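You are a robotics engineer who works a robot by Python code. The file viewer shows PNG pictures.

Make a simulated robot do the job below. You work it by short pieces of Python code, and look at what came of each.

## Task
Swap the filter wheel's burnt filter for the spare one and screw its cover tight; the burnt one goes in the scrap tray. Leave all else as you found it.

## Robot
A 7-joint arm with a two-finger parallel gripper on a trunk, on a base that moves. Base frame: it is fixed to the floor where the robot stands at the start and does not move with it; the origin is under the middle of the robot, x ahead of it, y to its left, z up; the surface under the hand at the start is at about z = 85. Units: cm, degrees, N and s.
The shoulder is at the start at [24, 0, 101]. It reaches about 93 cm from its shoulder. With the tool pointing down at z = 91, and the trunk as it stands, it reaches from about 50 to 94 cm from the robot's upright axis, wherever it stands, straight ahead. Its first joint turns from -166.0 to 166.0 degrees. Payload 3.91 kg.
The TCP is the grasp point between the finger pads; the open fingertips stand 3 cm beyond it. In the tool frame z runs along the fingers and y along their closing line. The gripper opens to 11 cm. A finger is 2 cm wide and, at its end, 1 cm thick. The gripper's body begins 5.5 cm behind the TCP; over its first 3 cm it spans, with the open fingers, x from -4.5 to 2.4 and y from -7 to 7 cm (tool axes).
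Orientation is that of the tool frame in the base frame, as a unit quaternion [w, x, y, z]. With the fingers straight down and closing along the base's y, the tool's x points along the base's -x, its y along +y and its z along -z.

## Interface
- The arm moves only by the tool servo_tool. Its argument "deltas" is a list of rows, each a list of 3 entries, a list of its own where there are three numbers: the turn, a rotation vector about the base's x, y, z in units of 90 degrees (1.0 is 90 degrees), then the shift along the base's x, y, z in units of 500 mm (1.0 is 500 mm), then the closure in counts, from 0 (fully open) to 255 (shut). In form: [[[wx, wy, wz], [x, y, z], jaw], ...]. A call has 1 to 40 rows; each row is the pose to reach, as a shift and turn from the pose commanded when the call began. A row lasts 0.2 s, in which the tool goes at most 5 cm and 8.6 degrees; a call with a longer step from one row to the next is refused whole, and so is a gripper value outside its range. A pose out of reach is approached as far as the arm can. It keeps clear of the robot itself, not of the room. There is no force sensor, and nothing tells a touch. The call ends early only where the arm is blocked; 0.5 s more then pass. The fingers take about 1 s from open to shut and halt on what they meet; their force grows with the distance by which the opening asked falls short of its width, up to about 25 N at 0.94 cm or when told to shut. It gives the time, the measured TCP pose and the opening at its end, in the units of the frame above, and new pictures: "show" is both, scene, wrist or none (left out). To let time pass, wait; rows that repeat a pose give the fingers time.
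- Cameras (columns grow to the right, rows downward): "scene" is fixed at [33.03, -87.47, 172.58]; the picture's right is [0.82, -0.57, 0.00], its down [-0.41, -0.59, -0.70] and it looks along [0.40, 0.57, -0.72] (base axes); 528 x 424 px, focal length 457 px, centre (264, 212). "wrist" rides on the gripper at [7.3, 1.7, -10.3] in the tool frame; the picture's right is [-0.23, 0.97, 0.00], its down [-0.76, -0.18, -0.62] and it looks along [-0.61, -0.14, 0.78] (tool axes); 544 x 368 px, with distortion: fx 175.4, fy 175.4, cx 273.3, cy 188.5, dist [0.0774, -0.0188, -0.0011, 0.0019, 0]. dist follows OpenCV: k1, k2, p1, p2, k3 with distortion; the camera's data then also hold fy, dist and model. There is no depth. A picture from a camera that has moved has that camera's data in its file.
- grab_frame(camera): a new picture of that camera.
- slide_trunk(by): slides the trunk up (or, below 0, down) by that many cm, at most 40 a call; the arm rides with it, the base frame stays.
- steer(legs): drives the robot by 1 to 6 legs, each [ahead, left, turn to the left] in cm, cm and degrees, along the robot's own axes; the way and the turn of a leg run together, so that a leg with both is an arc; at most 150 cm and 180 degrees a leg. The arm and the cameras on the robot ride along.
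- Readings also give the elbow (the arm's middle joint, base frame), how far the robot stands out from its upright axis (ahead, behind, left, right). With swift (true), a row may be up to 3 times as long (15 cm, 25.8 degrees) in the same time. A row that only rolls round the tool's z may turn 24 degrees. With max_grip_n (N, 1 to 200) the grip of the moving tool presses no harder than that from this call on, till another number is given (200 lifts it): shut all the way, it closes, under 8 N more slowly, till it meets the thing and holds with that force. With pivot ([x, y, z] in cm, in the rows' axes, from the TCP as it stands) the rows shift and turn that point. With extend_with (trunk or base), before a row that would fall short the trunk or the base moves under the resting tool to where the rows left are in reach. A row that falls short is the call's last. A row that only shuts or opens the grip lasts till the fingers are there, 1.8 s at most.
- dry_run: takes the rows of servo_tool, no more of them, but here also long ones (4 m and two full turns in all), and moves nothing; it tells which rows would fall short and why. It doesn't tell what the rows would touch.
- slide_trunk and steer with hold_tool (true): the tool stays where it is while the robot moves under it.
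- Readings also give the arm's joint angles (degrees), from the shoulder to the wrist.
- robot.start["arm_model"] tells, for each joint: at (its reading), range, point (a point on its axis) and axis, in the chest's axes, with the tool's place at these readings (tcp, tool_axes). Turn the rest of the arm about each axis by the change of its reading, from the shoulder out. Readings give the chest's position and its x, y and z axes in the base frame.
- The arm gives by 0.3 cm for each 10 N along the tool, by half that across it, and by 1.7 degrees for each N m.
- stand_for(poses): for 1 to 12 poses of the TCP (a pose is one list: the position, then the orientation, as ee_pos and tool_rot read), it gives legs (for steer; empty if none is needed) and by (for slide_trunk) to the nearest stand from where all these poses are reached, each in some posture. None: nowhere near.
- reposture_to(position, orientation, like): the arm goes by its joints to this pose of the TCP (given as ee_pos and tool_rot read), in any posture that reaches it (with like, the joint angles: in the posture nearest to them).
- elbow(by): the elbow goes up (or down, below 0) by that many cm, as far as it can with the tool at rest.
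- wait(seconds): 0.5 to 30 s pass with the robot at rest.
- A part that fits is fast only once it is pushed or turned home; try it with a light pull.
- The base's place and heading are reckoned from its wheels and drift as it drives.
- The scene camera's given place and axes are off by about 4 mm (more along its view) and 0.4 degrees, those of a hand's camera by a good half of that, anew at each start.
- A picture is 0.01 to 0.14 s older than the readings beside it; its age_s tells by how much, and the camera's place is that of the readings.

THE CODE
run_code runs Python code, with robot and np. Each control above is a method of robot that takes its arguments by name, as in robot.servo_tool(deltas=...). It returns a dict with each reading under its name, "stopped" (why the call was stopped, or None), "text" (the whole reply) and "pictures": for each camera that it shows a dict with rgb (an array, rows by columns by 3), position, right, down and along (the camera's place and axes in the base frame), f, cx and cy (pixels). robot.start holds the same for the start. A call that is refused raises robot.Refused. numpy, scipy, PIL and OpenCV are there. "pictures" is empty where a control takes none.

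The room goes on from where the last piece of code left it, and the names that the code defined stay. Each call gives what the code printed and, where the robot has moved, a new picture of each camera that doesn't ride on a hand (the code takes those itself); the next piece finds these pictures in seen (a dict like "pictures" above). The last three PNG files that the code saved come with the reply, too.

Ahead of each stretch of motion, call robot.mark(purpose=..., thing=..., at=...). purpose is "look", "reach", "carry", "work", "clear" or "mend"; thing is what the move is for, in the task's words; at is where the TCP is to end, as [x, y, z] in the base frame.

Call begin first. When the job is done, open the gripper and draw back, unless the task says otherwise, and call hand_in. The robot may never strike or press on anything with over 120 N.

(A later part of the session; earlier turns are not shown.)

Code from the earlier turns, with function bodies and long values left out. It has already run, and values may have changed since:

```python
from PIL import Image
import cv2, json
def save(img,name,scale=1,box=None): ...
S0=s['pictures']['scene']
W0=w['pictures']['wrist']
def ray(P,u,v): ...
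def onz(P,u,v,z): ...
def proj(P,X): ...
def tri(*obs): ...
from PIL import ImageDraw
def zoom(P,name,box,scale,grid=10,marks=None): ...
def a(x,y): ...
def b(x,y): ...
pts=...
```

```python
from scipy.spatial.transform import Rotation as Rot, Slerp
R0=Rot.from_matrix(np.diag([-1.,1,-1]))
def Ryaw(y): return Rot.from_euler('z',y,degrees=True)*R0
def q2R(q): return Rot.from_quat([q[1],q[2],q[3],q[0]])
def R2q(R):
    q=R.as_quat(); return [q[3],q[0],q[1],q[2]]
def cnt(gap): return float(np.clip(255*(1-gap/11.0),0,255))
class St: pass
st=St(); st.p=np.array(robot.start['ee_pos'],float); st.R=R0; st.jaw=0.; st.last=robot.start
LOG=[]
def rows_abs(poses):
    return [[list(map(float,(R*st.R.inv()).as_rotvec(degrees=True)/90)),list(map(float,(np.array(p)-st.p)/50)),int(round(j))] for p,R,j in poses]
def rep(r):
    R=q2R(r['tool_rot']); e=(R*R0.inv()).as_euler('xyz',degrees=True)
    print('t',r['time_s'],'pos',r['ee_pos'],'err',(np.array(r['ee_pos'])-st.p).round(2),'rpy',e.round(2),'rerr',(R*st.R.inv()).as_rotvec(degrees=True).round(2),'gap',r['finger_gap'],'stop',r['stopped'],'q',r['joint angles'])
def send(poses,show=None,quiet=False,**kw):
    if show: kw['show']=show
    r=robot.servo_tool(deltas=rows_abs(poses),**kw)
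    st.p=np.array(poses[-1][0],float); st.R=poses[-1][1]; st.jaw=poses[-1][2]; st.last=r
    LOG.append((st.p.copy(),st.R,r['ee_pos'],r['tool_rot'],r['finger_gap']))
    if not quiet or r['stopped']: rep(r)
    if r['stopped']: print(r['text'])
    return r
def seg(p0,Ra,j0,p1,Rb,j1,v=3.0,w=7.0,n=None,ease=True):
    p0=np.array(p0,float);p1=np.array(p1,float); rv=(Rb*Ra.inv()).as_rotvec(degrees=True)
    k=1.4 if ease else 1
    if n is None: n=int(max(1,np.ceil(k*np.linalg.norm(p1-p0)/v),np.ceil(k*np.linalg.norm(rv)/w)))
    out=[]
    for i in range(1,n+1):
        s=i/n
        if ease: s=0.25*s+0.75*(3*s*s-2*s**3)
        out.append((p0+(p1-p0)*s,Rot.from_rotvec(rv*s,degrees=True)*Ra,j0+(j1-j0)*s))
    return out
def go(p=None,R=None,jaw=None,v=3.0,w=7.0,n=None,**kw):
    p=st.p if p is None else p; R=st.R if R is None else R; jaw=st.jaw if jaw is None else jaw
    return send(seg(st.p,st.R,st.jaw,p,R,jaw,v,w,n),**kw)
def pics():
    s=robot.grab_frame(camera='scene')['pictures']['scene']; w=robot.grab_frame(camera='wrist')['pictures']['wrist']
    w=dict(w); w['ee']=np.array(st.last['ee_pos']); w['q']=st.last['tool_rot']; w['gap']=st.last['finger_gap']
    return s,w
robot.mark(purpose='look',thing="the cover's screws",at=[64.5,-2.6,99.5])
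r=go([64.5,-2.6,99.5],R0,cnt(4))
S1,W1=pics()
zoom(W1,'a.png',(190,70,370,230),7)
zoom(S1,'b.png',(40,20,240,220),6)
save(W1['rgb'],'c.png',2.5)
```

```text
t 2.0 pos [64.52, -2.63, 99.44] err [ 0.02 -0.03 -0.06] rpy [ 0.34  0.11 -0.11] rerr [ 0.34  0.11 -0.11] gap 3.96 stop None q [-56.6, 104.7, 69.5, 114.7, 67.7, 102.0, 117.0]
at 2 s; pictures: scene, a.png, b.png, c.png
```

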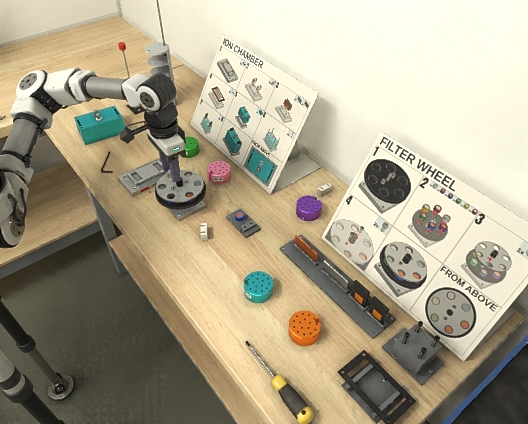

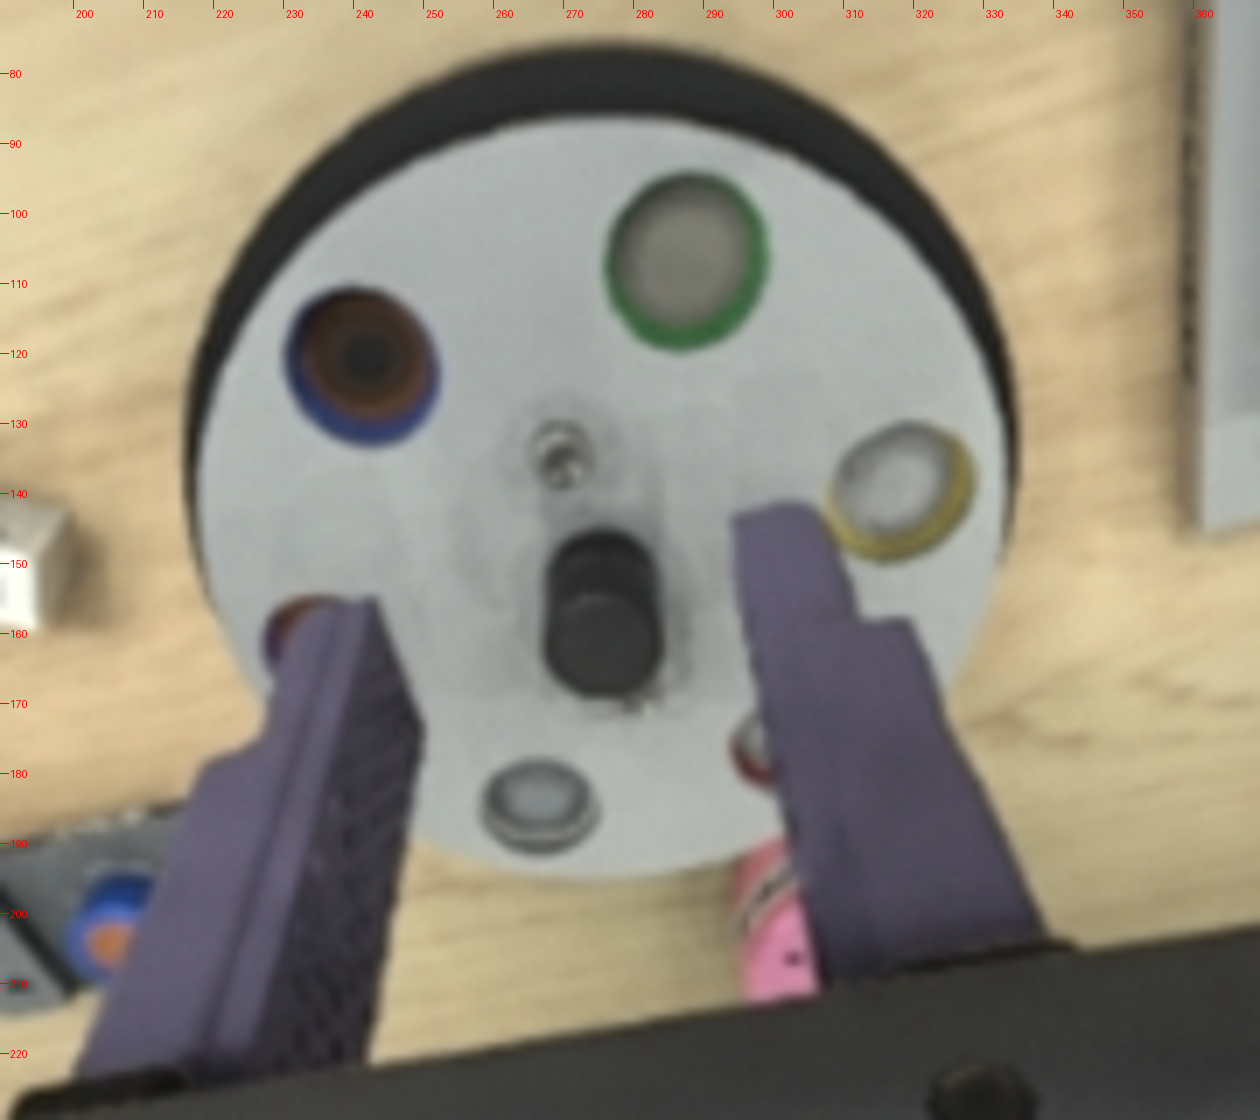

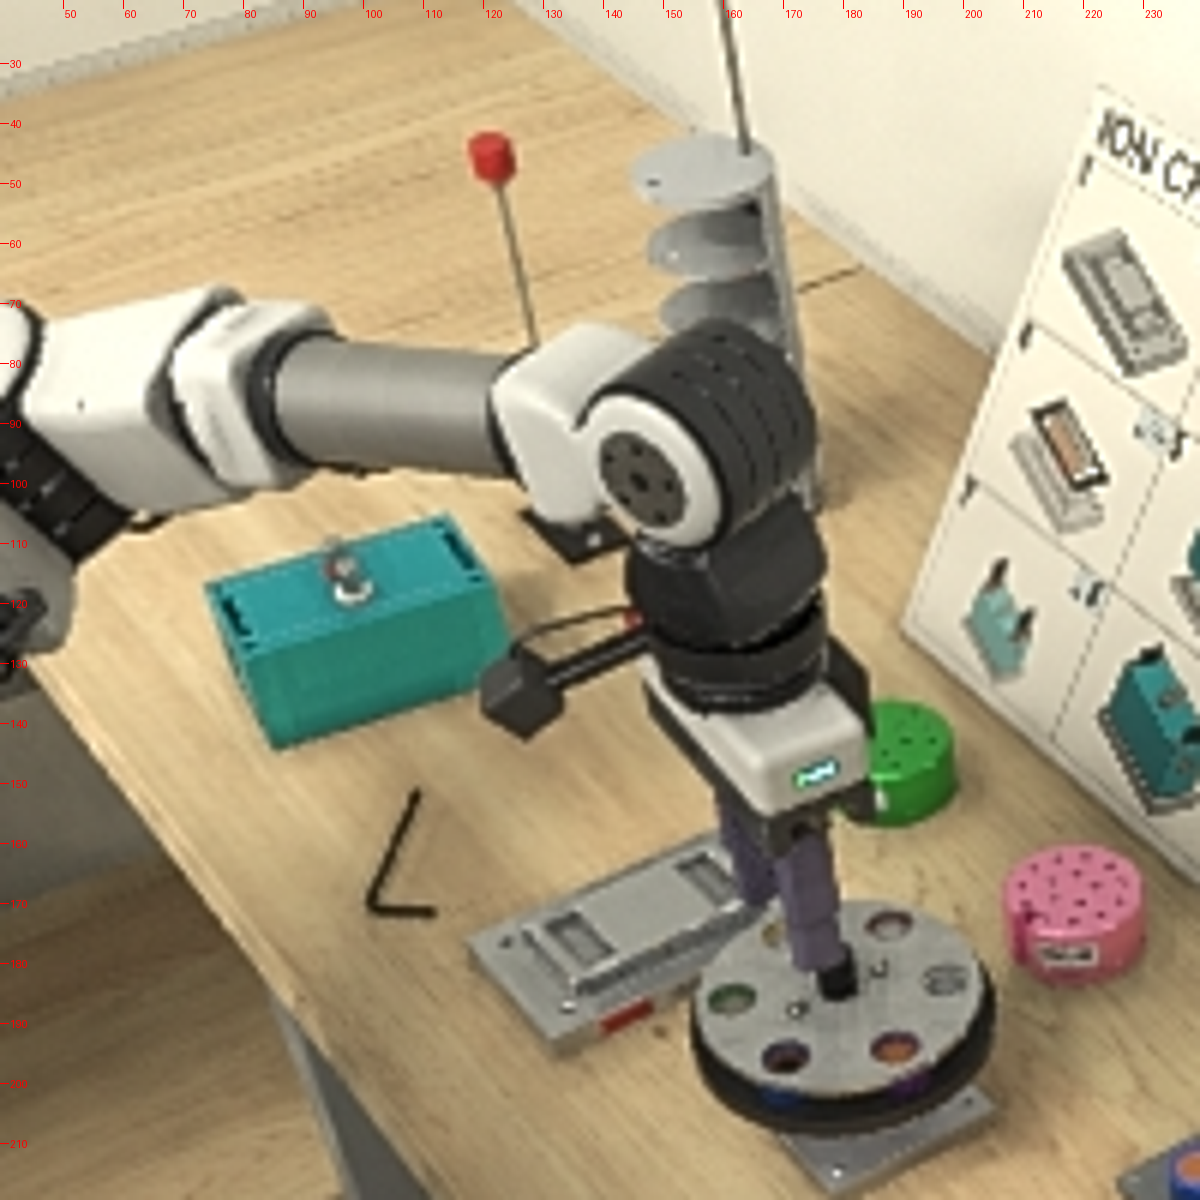

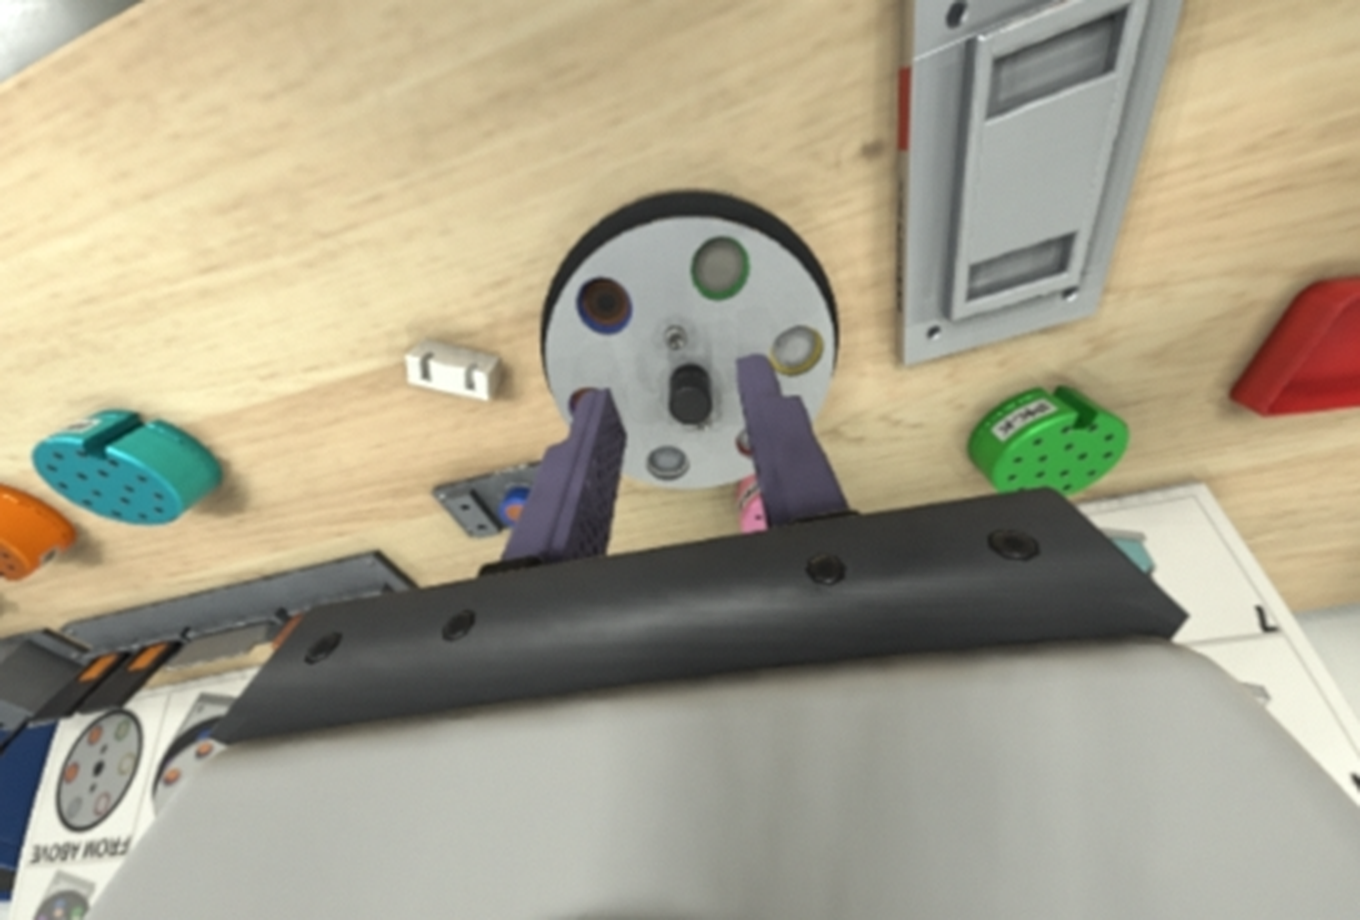

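```python
W0=dict(W0); W0['ee']=np.array(robot.start['ee_pos']); W0['q']=robot.start['tool_rot']; W0['gap']=10.99
def toolcam(W):
    R=q2R(W['q']); Ri=R.inv()
    T=dict(W); T['position']=Ri.apply(W['position']-W['ee'])
    for k in('right','down','along'): T[k]=Ri.apply(W[k])
    return T
for W in (W0,W1):
    T=toolcam(W); print([T[k].round(4) for k in('position','right','down','along')])
T1=toolcam(W1); T0=toolcam(W0)
def fm(T,g):
    P=[]
    for s in(-1,1):
        for x in(-1,1):
            for z in np.arange(-3,3.1,1): P.append([x,s*g/2,z])
            P.append([x,s*(g/2+1),3])
    return proj(T,P)
zoom(W1,'a.png',(190,120,350,230),8,marks=fm(T1,3.96))
zoom(W0,'b.png',(140,110,420,240),5,marks=fm(T0,10.99))
zoom(W1,'c.png',(250,120,300,180),20,grid=5)
for p in [(440+545/6,310/6),(440+573/6,294/6),(440+190/6,270/6),(440+345/6,115/6),(440+435/6,205/6),(440+458/6,183/6)]: print(onz(W0,p[0]-.5,p[1]-.5,85.2))
print(tri((W0,*b(835,392)),(W1,269.7,136)), tri((S1,172.5,187.5),(W1,269.7,136)))
```

```text
[array([  7.37,   1.91, -10.19]), array([-0.2281,  0.9736, -0.0016]), array([-0.7613, -0.1793, -0.6232]), array([-0.6069, -0.141 ,  0.7821])]
[array([  7.3142,   1.8967, -10.2042]), array([-0.2279,  0.9737,  0.0016]), array([-0.7617, -0.177 , -0.6232]), array([-0.6065, -0.1432,  0.782 ])]
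[57.99678551 30.01437568 85.2       ]
[57.76764081 30.5315404  85.2       ]
[54.98301566 20.97374626 85.2       ]
[52.61614357 23.2518152  85.2       ]
[54.97759058 26.17285058 85.2       ]
[54.62599504 26.5026048  85.2       ]
(array([63.79, -2.6 , 92.32]), [np.float64(0.14), np.float64(0.14)]) (array([63.55, -2.68, 92.11]), [np.float64(0.43), np.float64(0.43)])
at 2 s; pictures: a.png, b.png, c.png
```

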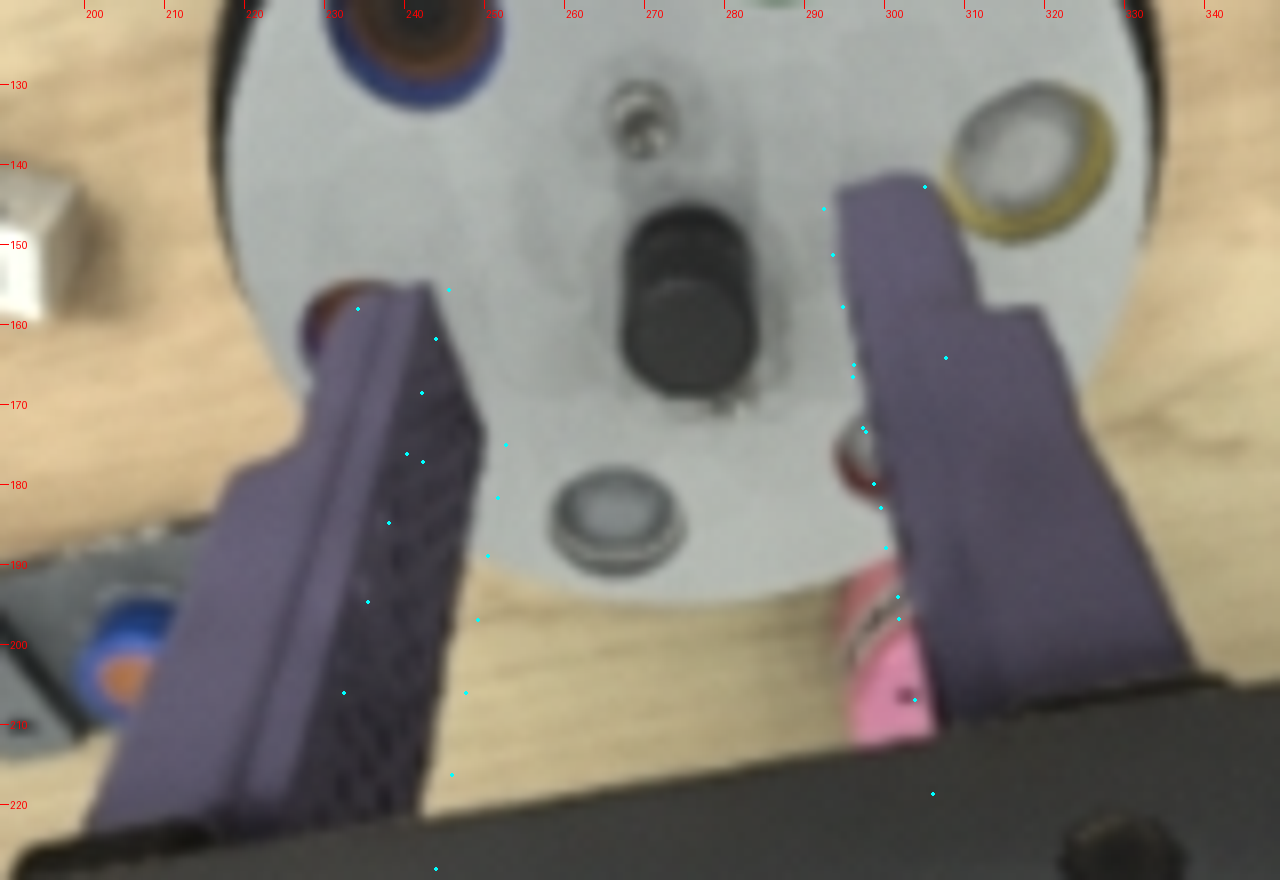

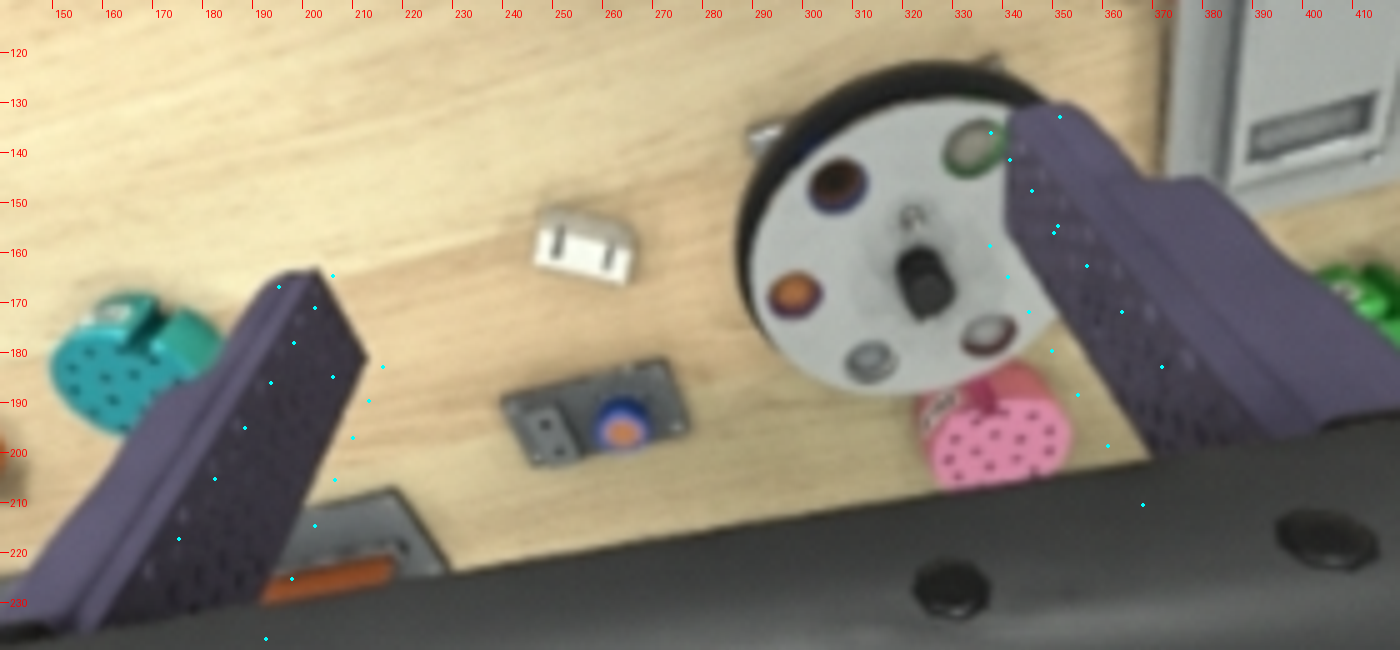

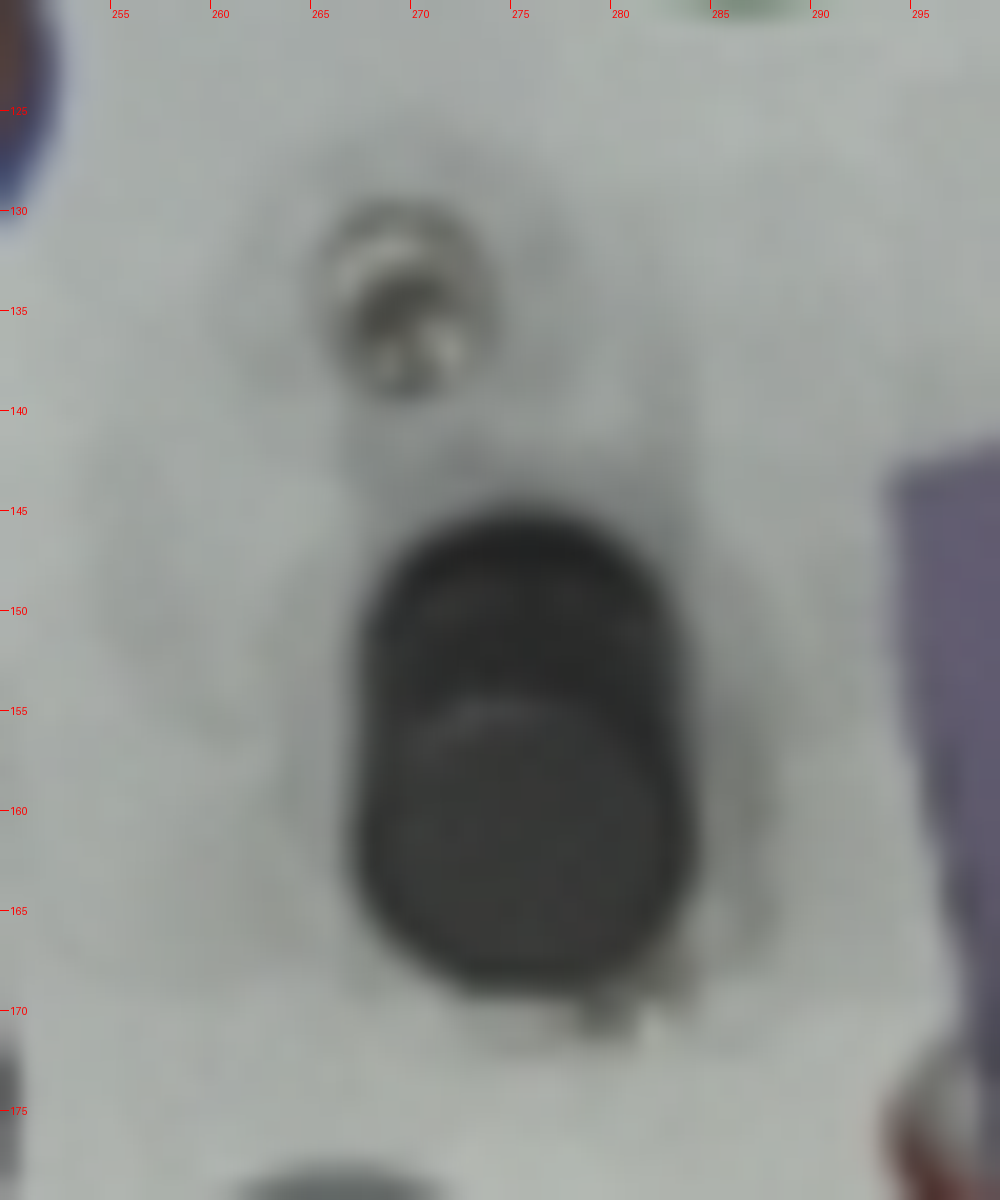

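```python
from scipy.ndimage import map_coordinates, gaussian_filter
from scipy.optimize import least_squares
def samp(img,uv):
    return np.stack([map_coordinates(img[...,c].astype(float),[uv[...,1],uv[...,0]],order=3,mode='nearest') for c in range(3)],-1)
def edges(img,uv,nrm,L=3.0,thr=4):
    t=np.arange(-L,L+1e-6,0.1)
    P=uv[:,None,:]+t[None,:,None]*nrm[:,None,:]
    I=samp(img,P); G=np.linalg.norm(I[:,6:]-I[:,:-6],axis=2)/0.6; tt=t[3:-3]
    k=G.argmax(1); g=G.max(1); ok=(k>1)&(k<len(tt)-2)&(g>thr)
    off=np.array([ (lambda w:(w*tt).sum()/w.sum())(np.clip(G[i]-0.6*g[i],0,None)*(abs(tt-tt[k[i]])<1.6)+1e-12) for i in range(len(uv))])
    return uv+off[:,None]*nrm,ok,g
def line_pts(img,p,q,n=14,L=2.5):
    p=np.array(p,float);q=np.array(q,float); s=np.linspace(0,1,n)[:,None]; uv=p+(q-p)*s
    d=(q-p)/np.linalg.norm(q-p); nr=np.tile([-d[1],d[0]],(n,1))
    e,ok,g=edges(img,uv,nr,L); return e[ok]
# (picture, side, kind, points)
FE=[(W1,-1,'tip',line_pts(W1['rgb'],(244.3,157.5),(249.3,170.5))),
(W1,-1,'far',line_pts(W1['rgb'],(249.6,177),(242.8,218))),
(W1,-1,'near',line_pts(W1['rgb'],(241,161),(226.5,218),L=2)),
(W1,1,'near',line_pts(W1['rgb'],(294.3,146),(305.5,206))),
(W0,-1,'tip',line_pts(W0['rgb'],(204.5,165.5),(212,178.5))),
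(W0,-1,'far',line_pts(W0['rgb'],(211.5,185),(193,225))),
(W0,-1,'near',line_pts(W0['rgb'],(199,168),(160,231),L=2)),
(W0,1,'tip',line_pts(W0['rgb'],(341,142),(341,153))),
(W0,1,'far',line_pts(W0['rgb'],(343,159),(368,198)))]
zoom(W1,'a.png',(190,120,350,230),8,marks=np.vstack([f[3] for f in FE if f[0] is W1]))
zoom(W0,'b.png',(140,110,420,240),5,marks=np.vstack([f[3] for f in FE if f[0] is W0]))
Cn=np.array([7.34,1.9,-10.2]); An=np.stack([(T0[k]+T1[k])/2 for k in('right','down','along')],1); Rn=Rot.from_matrix(An)
Kw=np.array([[175.4,0,273.3],[0,175.4,188.5],[0,0,1]]); Dw=np.array(W0['dist'])
def und(uv):
    p=cv2.undistortPointsIter(np.array(uv,float).reshape(-1,1,2),Kw,Dw,None,None,(3,100,1e-9)).reshape(-1,2)
    d=np.c_[p,np.ones(len(p))]; return d/np.linalg.norm(d,axis=1,keepdims=True)
def fres(C,Rc,hw,go_,zt=3.0):
    out=[]
    for W,s,k,e in FE:
        y=s*(W['gap']/2+go_); d=Rc.apply(und(e))
        if k=='tip': p=np.array([0,y,zt]);u=np.array([1.,0,0])
        else: p=np.array([hw if k=='near' else -hw,y,0]);u=np.array([0,0,1.])
        n=np.cross(p-C,u); n/=np.linalg.norm(n); out.append(d@n*175.4)
    return out
def f(x):
    return np.r_[np.concatenate(fres(Cn+x[:3],Rot.from_rotvec(x[3:6],degrees=True)*Rn,x[6],x[7])),x[:3]/0.3*.5,x[3:6]/0.25*.5,(x[6]-1)/0.1*.5]
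o=least_squares(f,np.r_[np.zeros(6),1,0],loss='soft_l1',f_scale=.3); print(o.x.round(3))
x=o.x
for F,r in zip(FE,fres(Cn+x[:3],Rot.from_rotvec(x[3:6],degrees=True)*Rn,x[6],x[7])): print(F[0]['gap'],F[1],F[2],r.round(1))
```

```text
[-0.368  0.054  0.394  0.044 -0.324  0.591  0.952  0.049]
3.96 -1 tip [ 0.  -0.1 -0.1 -0.1 -0.2 -0.2 -0.2 -0.1 -0.1 -0.2 -0.3 -0.4 -0.4 -0.3]
3.96 -1 far [-0.  -0.2 -0.3 -0.1 -0.1  0.  -0.2  0.1 -0.2  0.1 -0.1  0.1  0.2 -0.1]
3.96 -1 near [ 0.  -0.  -0.1 -0.   0.  -0.  -0.  -0.1  0.1  0.2  0.3  0.2  0.2  0.1]
3.96 1 near [ 0.8  0.  -0.5 -0.5 -0.4 -0.3 -0.2 -0.3 -0.4 -0.1 -0.3 -0.   0.   0.4]
10.99 -1 tip [0.2 0.2 0.2 0.2 0.2 0.2 0.1 0.2 0.2 0.1 0.1 0.1 0.1 0. ]
10.99 -1 far [-0.1  0.  -0.2  0.   0.  -0.  -0.1  0.1 -0.1  0.2  0.2  0.2  0.3  0.1]
10.99 -1 near [-0.1 -0.1 -0.1 -0.1 -0.1 -0.1 -0.  -0.   0.  -0.  -0.   0.  -0.   0. ]
10.99 1 tip [ 0.2  0.2  0.2  0.1  0.1  0.2  0.1  0.1  0.1  0.   0.   0.  -0.  -0. ]
10.99 1 far [-0.1 -0.2 -0.1 -0.1 -0.  -0.1 -0.   0.2  0.1  0.2  0.1  0.2  0.2  0.2]
at 2 s; pictures: a.png, b.png
```

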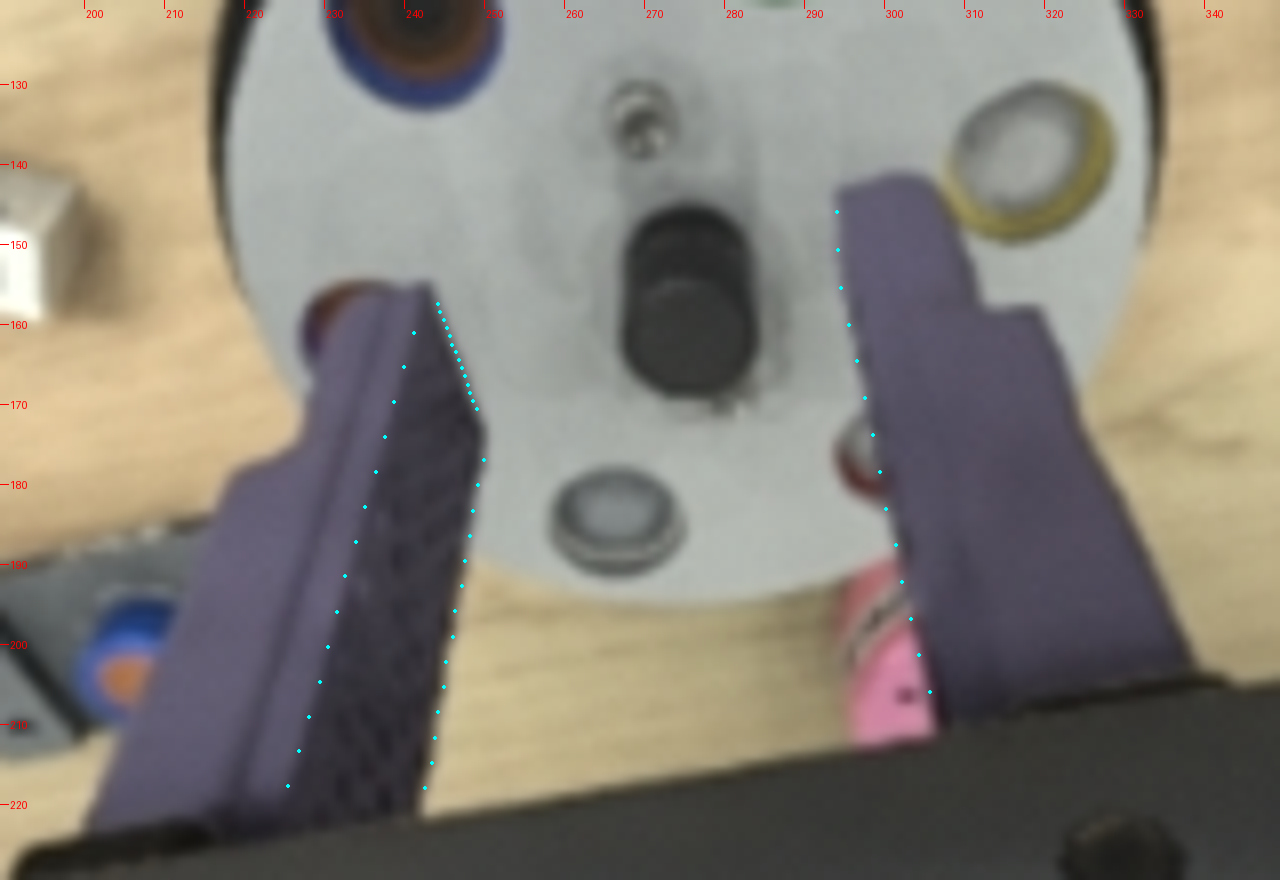

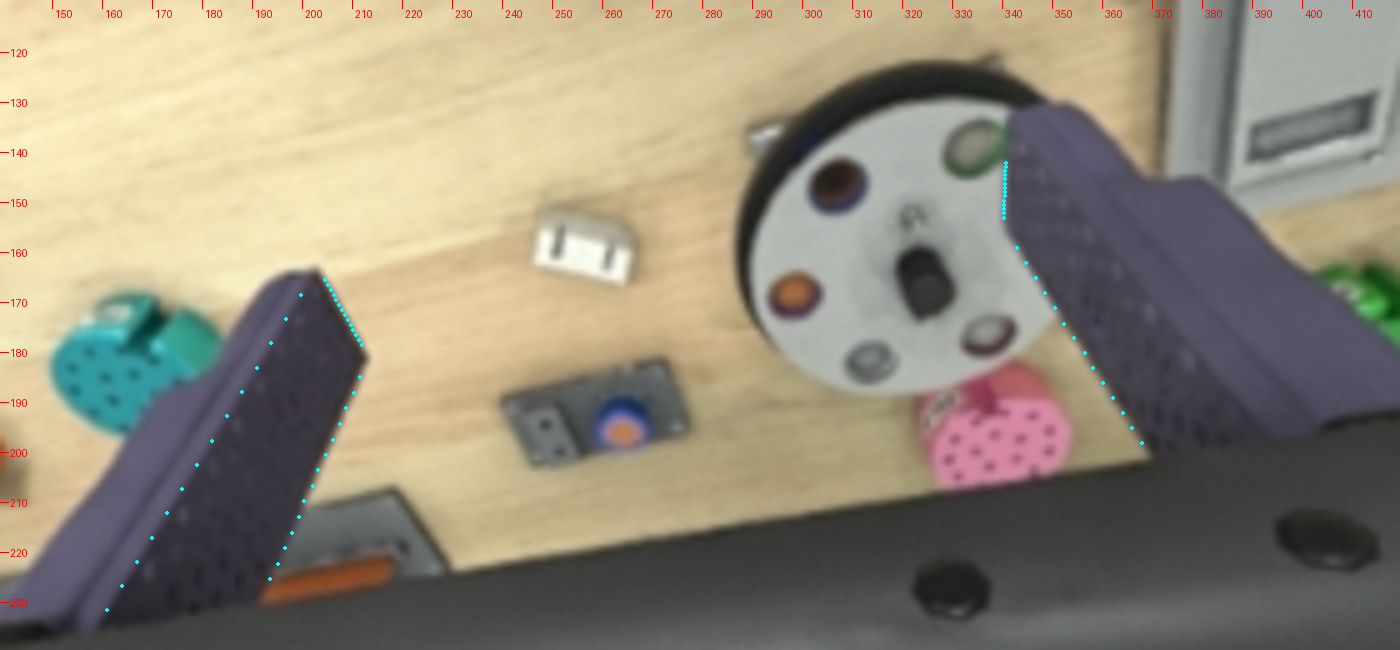

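```python
class Cal: pass
cal=Cal(); cal.C=Cn+x[:3]; cal.R=Rot.from_rotvec(x[3:6],degrees=True)*Rn
def wcam(W,C=None,Rc=None,dp=None):
    C=cal.C if C is None else C; Rc=cal.R if Rc is None else Rc
    R=q2R(W['q']); p=W['ee']
    if dp is not None: R=Rot.from_rotvec(dp[3:],degrees=True)*R; p=p+dp[:3]
    M=(R*Rc).as_matrix(); V=dict(W); V['position']=p+R.apply(C); V['right'],V['down'],V['along']=M.T
    return V
def scam(S,dp):
    M=np.stack([S[k] for k in('right','down','along')],1); M=(Rot.from_rotvec(dp[3:],degrees=True)*Rot.from_matrix(M)).as_matrix()
    V=dict(S); V['position']=S['position']+dp[:3]; V['right'],V['down'],V['along']=M.T; return V
def rays(V,uv):
    uv=np.array(uv,float).reshape(-1,2)
    if V.get('dist') is not None: d=und(uv)
    else: d=np.c_[(uv[:,0]-V['cx'])/V['f'],(uv[:,1]-V['cy'])/V['f'],np.ones(len(uv))]
    return V['position'],d@np.stack([V['right'],V['down'],V['along']])
def cylres(V,uv,c,R,z0,z1,kind):
    o,d=rays(V,uv); A=o[:2]+d[:,:2]*((z0-o[2])/d[:,2:])-c[:2]; B=o[:2]+d[:,:2]*((z1-o[2])/d[:,2:])-c[:2]
    if kind=='hole': r=np.maximum(np.linalg.norm(A,axis=1),np.linalg.norm(B,axis=1))
    else:
        D=B-A; t=np.clip(-(A*D).sum(1)/((D*D).sum(1)+1e-12),0,1); r=np.linalg.norm(A+t[:,None]*D,axis=1)
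    dist=np.linalg.norm(np.r_[c[:2],z1]-o)
    return (r-R)*V['f']/dist
def cyl_outline(V,c,R,z0,z1,kind,n=40):
    th=np.linspace(0,2*np.pi,200,endpoint=False)
    A=proj(V,np.c_[c[0]+R*np.cos(th),c[1]+R*np.sin(th),np.full(200,z0)]).astype(np.float32);B=proj(V,np.c_[c[0]+R*np.cos(th),c[1]+R*np.sin(th),np.full(200,z1)]).astype(np.float32)
    if kind=='hole' and abs(z1-z0)>1e-3: H=cv2.intersectConvexConvex(cv2.convexHull(A),cv2.convexHull(B))[1].reshape(-1,2)
    else: H=cv2.convexHull(np.vstack([A,B])).reshape(-1,2)
    H=np.vstack([H,H[:1]]).astype(float); s=np.r_[0,np.cumsum(np.linalg.norm(np.diff(H,axis=0),axis=1))]
    t=np.linspace(0,s[-1],n,endpoint=False); g=lambda t:np.c_[np.interp(t%s[-1],s,H[:,0]),np.interp(t%s[-1],s,H[:,1])]
    uv=g(t); d=g(t+.4)-g(t-.4); d/=np.linalg.norm(d,axis=1,keepdims=True)
    return uv,np.c_[-d[:,1],d[:,0]]
def fmask(W):
    g=W['gap']; m=np.zeros(W['rgb'].shape[:2],np.uint8); T=dict(W); T['position']=cal.C; T['right'],T['down'],T['along']=cal.R.as_matrix().T
    for s in(-1,1):
        for (za,zb,t) in((3.05,0.5,1.25),(0.9,-5,2.2)):
            P=[[xx,s*(g/2+yy),zz] for xx in(-1.1,1.1) for yy in(0,t) for zz in(za,zb)]
            cv2.fillConvexPoly(m,cv2.convexHull(proj(T,P).round().astype(np.int32)),1)
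    cv2.fillPoly(m,[np.array([[85,296],[120,240],[420,194],[476,246],[543,320],[543,367],[30,367]],np.int32)],1)
    return cv2.dilate(m,np.ones((5,5),np.uint8))
def meas(V,c,R,z0,z1,kind,n=40,L=2.5,thr=6,mask=None):
    uv,nr=cyl_outline(V,c,R,z0,z1,kind,n); e,ok,g=edges(V['rgb'],uv,nr,L,thr)
    H,Wd=V['rgb'].shape[:2]; ok&=(uv[:,0]>3)&(uv[:,0]<Wd-4)&(uv[:,1]>3)&(uv[:,1]<H-4)
    if mask is None and 'gap' in V: mask=fmask(V)
    if mask is not None: ok&=mask[np.clip(uv[:,1].round().astype(int),0,H-1),np.clip(uv[:,0].round().astype(int),0,Wd-1)]==0
    return e[ok]
V0,V1=wcam(W0),wcam(W1)
for nm,p,q in[('blue',b(697,335),(241.2,121.6)),('green',b(945,267),(287.3,106.6)),('grey',b(757,652),(266.4,184.5)),('knob',b(862,520),(275.3,161.8)),('screw',b(835,392),(269.7,135))]: print(nm,tri((V0,*p),(V1,*q)))
print(onz(V1,317.8,139.6,92.2),onz(V1,277,85.8,92.2),onz(V1,276,194.5,92.2))
```

```text
blue (array([62.52, -5.12, 91.58]), [np.float64(0.1), np.float64(0.1)])
green (array([62.21, -0.49, 91.8 ]), [np.float64(0.09), np.float64(0.09)])
grey (array([70.65, -4.75, 91.49]), [np.float64(0.07), np.float64(0.07)])
knob (array([66.54, -2.62, 93.33]), [np.float64(0.05), np.float64(0.05)])
screw (array([64.32, -2.68, 91.85]), [np.float64(0.04), np.float64(0.04)])
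[65.81747472  1.97426715 92.2       ] [60.27769531 -0.97779493 92.2       ] [71.90509228 -3.80392036 92.2       ]
at 2 s; pictures: none, as the robot has not moved
```

```python
# geometry params: cx,cy,ztop,Rcover,thick,Rring,Rhole,phase,Rknob,Hknob
g=np.array([66.4,-2.6,91.6,6.15,0.25,4.65,1.08,np.radians(33),0.8,1.9])
def feats(g):
    c=g[:2]; F={'cover':(c,g[3],g[2]-g[4],g[2],'out'),'knob':(c,g[8],g[2],g[2]+g[9],'out')}
    for i in range(6):
        t=g[7]+i*np.pi/3; F['h%d'%i]=(c+g[5]*np.array([np.cos(t),np.sin(t)]),g[6],g[2]-g[4],g[2],'hole')
    return F
views=[W0,W1]; 
def unpack(x,nv):
    return x[:10],Cn+x[10:13],Rot.from_rotvec(x[13:16],degrees=True)*Rn,x[16],x[17],x[18:24],x[24:24+6*nv].reshape(nv,6)
X=np.r_[g,x[:8],np.array([0.9,0,-0.5,0,0,0]),np.zeros(12)]
def allV(X):
    g,C,Rc,hw,go_,ds,dp=unpack(X,len(views)); return [wcam(W,C,Rc,d) for W,d in zip(views,dp)]+[scam(S0,ds)]
def collect(X,L):
    F=feats(X[:10]); return [{k:meas(V,*f,n=90 if k=='cover' else 24,L=L) for k,f in F.items()} for V in allV(X)]
def bres(X,OB):
    g,C,Rc,hw,go_,ds,dp=unpack(X,len(views)); F=feats(g); out=[]
    for V,ob in zip(allV(X),OB):
        for k,e in ob.items():
            if len(e): out.append(cylres(V,e,*F[k]))
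    return np.concatenate(out+fres(C,Rc,hw,go_))
def prior(X):
    g,C,Rc,hw,go_,ds,dp=unpack(X,len(views))
    return np.r_[X[10:13]/0.3,X[13:16]/0.25,(hw-1)/0.1,ds[:3]/0.5,ds[3:]/0.4,(dp[:,:3]/0.03).ravel(),(dp[:,3:]/0.1).ravel(),(g[4]-.25)/.1]*0.7
def rob(r,s=0.3): return np.sign(r)*s*np.sqrt(np.log1p((r/s)**2))
for L in(4,3,2,1.6):
    OB=collect(X,L); o=least_squares(lambda X:np.r_[rob(bres(X,OB)),prior(X)],X); X=o.x
    print(X[:10].round(3),X[10:18].round(3),X[18:24].round(2),X[24:].round(2),np.median(abs(bres(X,OB))).round(3))
Vs=allV(X); F=feats(X[:10])
for V,nm,box,sc in zip(Vs,'abc',[(275,115,365,200),(205,70,345,200),(145,160,215,215)],[12,8,16]):
    zoom(V,nm+'.png',box,sc,marks=np.vstack([cyl_outline(V,*f,n=90 if k=='cover' else 20)[0] for k,f in F.items()]))
```

```text
[ 6.6257e+01 -2.5220e+00  9.1878e+01  6.1630e+00  7.7000e-02  4.6250e+00
  1.0840e+00  5.7800e-01  8.6400e-01  2.0870e+00] [-0.31  -0.05   0.234 -0.171 -0.12   0.154  0.967  0.1  ] [ 0.27 -0.07  0.05 -0.02 -0.36 -0.13] [-0.    0.    0.    0.01  0.    0.01  0.   -0.   -0.   -0.   -0.01 -0.01] 0.124
[ 6.6251e+01 -2.5200e+00  9.1891e+01  6.1600e+00  7.8000e-02  4.6240e+00
  1.0820e+00  5.7800e-01  8.6400e-01  2.0810e+00] [-0.31  -0.051  0.233 -0.172 -0.122  0.15   0.967  0.1  ] [ 0.26 -0.09  0.06 -0.01 -0.34 -0.15] [-0.    0.    0.    0.01  0.    0.01  0.   -0.   -0.   -0.   -0.01 -0.  ] 0.124
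[ 6.6250e+01 -2.5200e+00  9.1892e+01  6.1590e+00  7.5000e-02  4.6200e+00
  1.0800e+00  5.7800e-01  8.6300e-01  2.0860e+00] [-0.31  -0.051  0.234 -0.17  -0.123  0.15   0.967  0.1  ] [ 0.26 -0.07  0.05 -0.01 -0.35 -0.15] [-0.    0.    0.    0.01  0.    0.01  0.   -0.   -0.   -0.   -0.01 -0.  ] 0.113
[ 6.625e+01 -2.520e+00  9.189e+01  6.158e+00  7.900e-02  4.619e+00
  1.082e+00  5.790e-01  8.640e-01  2.085e+00] [-0.311 -0.049  0.236 -0.163 -0.119  0.152  0.966  0.099] [ 0.26 -0.08  0.07 -0.01 -0.34 -0.16] [-0.    0.    0.    0.01  0.    0.01  0.   -0.   -0.   -0.   -0.01 -0.  ] 0.11
at 2 s; pictures: a.png, b.png, c.png
```

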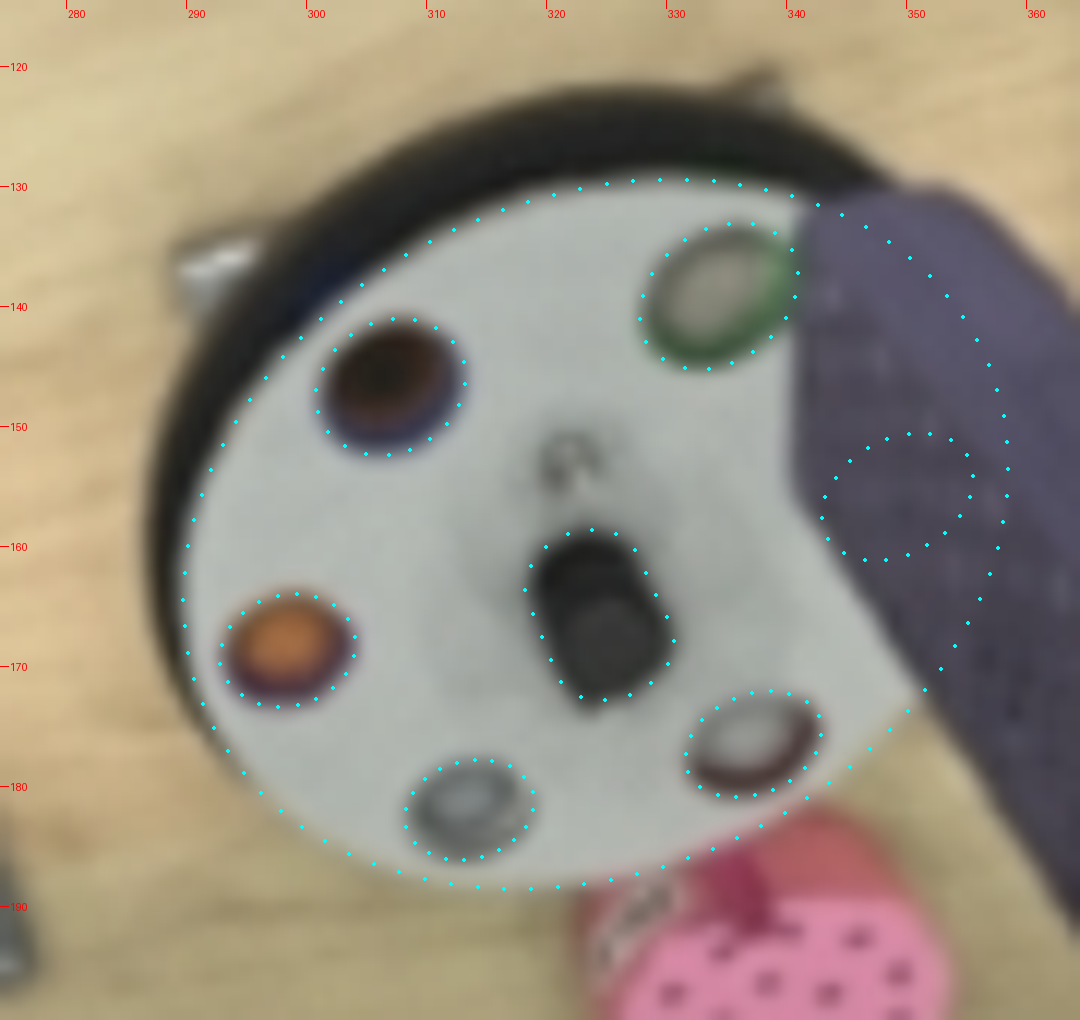

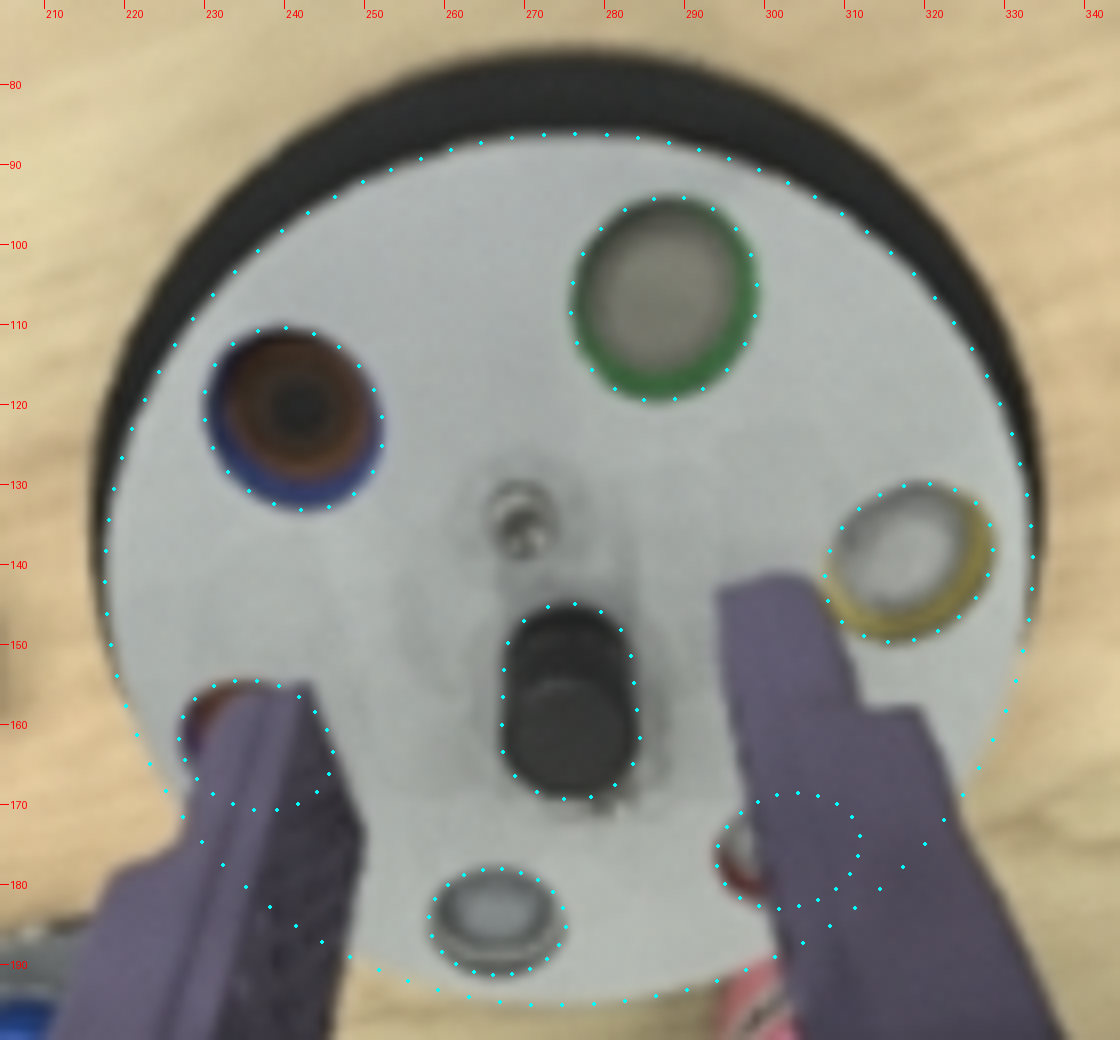

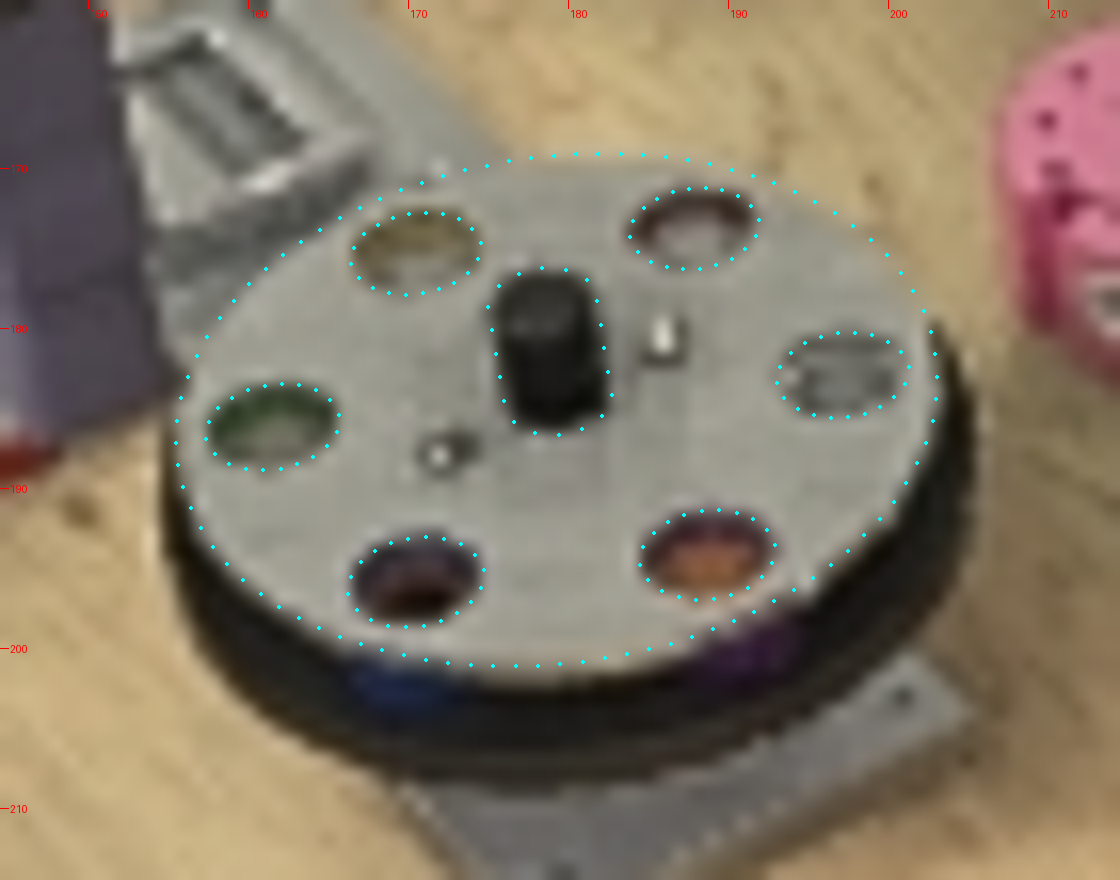

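```python
np.set_printoptions(suppress=True,linewidth=170)
def feats(g):
    c=g[:2]; F={'cover':(c,g[3],g[2]-g[4],g[2],'out'),'knob':(c,g[8],g[2],g[2]+g[9],'out')}
    for i in range(6):
        t=g[7]+i*np.pi/3; F['h%d'%i]=(c+g[5]*np.array([np.cos(t),np.sin(t)]),g[6],g[2],g[2],'hole')
    return F
X[4]=.3
for L in(2.5,2,1.6):
    OB=collect(X,L); o=least_squares(lambda X:np.r_[rob(bres(X,OB)),prior(X)],X); X=o.x
    print(X[:10].round(3),X[10:18].round(3),X[18:24].round(2),X[24:].round(2),np.median(abs(bres(X,OB))).round(3))
cov=np.linalg.inv(o.jac.T@o.jac)*0.2**2; print('sd',np.sqrt(np.diag(cov))[:18].round(3))
cal.C=Cn+X[10:13]; cal.R=Rot.from_rotvec(X[13:16],degrees=True)*Rn; cal.ds=X[18:24].copy()
V0,V1,SS=wcam(W0),wcam(W1),scam(S0,cal.ds); g=X[:10].copy()
zc=g[2]
print('screwA',onz(V1,269.7,134.8,zc+.25),onz(V0,321.8,153.2,zc+.25),onz(SS,172.3,187.6,zc+.25),'B',onz(SS,185.8,180.6,zc+.25))
print('phase',np.degrees(g[7]))
for k,(p,q) in pts.items(): print(k,tri((SS,*p),(V0,*q)))
u=np.array([np.cos(g[7]-np.pi/6),np.sin(g[7]-np.pi/6)])
sA=g[:2]-2.1*u; sB=g[:2]+2.1*u
zoom(V1,'a.png',(255,120,295,180),20,grid=5,marks=np.vstack([cyl_outline(V1,s,.425,zc,zc+.5,'out',20)[0] for s in(sA,sB)]+[cyl_outline(V1,sA,.425,zc+.5,zc+.5,'out',20)[0]]))
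zoom(SS,'b.png',(165,172,195,195),32,grid=5,marks=np.vstack([cyl_outline(SS,s,.425,zc,zc+.5,'out',14)[0] for s in(sA,sB)]))
save(S0['rgb'],'c.png',12,(410,275,490,350))
```

```text
[66.209 -2.513 91.959  6.119  0.263  4.606  1.063  0.579  0.857  2.098] [-0.303 -0.06   0.227 -0.191 -0.129  0.117  0.968  0.103] [ 0.24 -0.01  0.09 -0.01 -0.35 -0.15] [-0.    0.01  0.    0.02  0.    0.01  0.   -0.01 -0.   -0.01 -0.01 -0.  ] 0.116
[66.208 -2.513 91.957  6.121  0.247  4.605  1.064  0.579  0.857  2.1  ] [-0.304 -0.059  0.227 -0.19  -0.125  0.119  0.968  0.103] [ 0.23 -0.05  0.07  0.01 -0.36 -0.15] [-0.    0.01  0.    0.02  0.    0.01  0.   -0.01 -0.   -0.01 -0.01 -0.  ] 0.115
[66.208 -2.513 91.956  6.122  0.247  4.605  1.064  0.578  0.858  2.099] [-0.306 -0.059  0.226 -0.19  -0.119  0.121  0.968  0.102] [ 0.23 -0.05  0.07  0.01 -0.35 -0.15] [-0.    0.01  0.    0.02  0.    0.01  0.   -0.01 -0.   -0.   -0.01 -0.  ] 0.11
sd [0.021 0.01  0.034 0.009 0.016 0.006 0.002 0.001 0.005 0.016 0.013 0.01  0.019 0.034 0.041 0.04  0.004 0.006]
screwA [64.07454658 -2.61457419 92.20581937] [64.02866808 -2.67865136 92.20581937] [64.03780278 -2.79242417 92.20581937] B [68.1948823  -2.37219644 92.20581937]
phase 33.14244238034478
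knobtop (array([66.15, -2.5 , 93.9 ]), [np.float64(0.15), np.float64(0.15)])
screwA (array([64.17, -2.55, 91.97]), [np.float64(0.01), np.float64(0.01)])
blue (array([62.31, -5.06, 92.02]), [np.float64(0.04), np.float64(0.04)])
purple (array([66.43, -7.1 , 91.93]), [np.float64(0.05), np.float64(0.05)])
grey (array([70.29, -4.59, 91.99]), [np.float64(0.04), np.float64(0.04)])
red (array([70.02, -0.  , 92.  ]), [np.float64(0.04), np.float64(0.04)])
green (array([62.06, -0.44, 92.02]), [np.float64(0.04), np.float64(0.04)])
spare (array([ 75.46, -16.58,  87.31]), [np.float64(0.02), np.float64(0.02)])
h1 (array([ 74.62, -20.45,  86.59]), [np.float64(0.02), np.float64(0.02)])
h2 (array([ 76.61, -20.31,  86.56]), [np.float64(0.05), np.float64(0.05)])
basescrew (array([62.61, -7.26, 86.43]), [np.float64(0.28), np.float64(0.28)])
pinkhole (array([81.33,  2.93, 86.13]), [np.float64(0.24), np.float64(0.24)])
hc1 (array([ 73.5, -22.6,  85.3]), [np.float64(0.08), np.float64(0.08)])
hc2 (array([ 73.04, -13.72,  85.38]), [np.float64(0.03), np.float64(0.03)])
at 2 s; pictures: a.png, b.png, c.png
```

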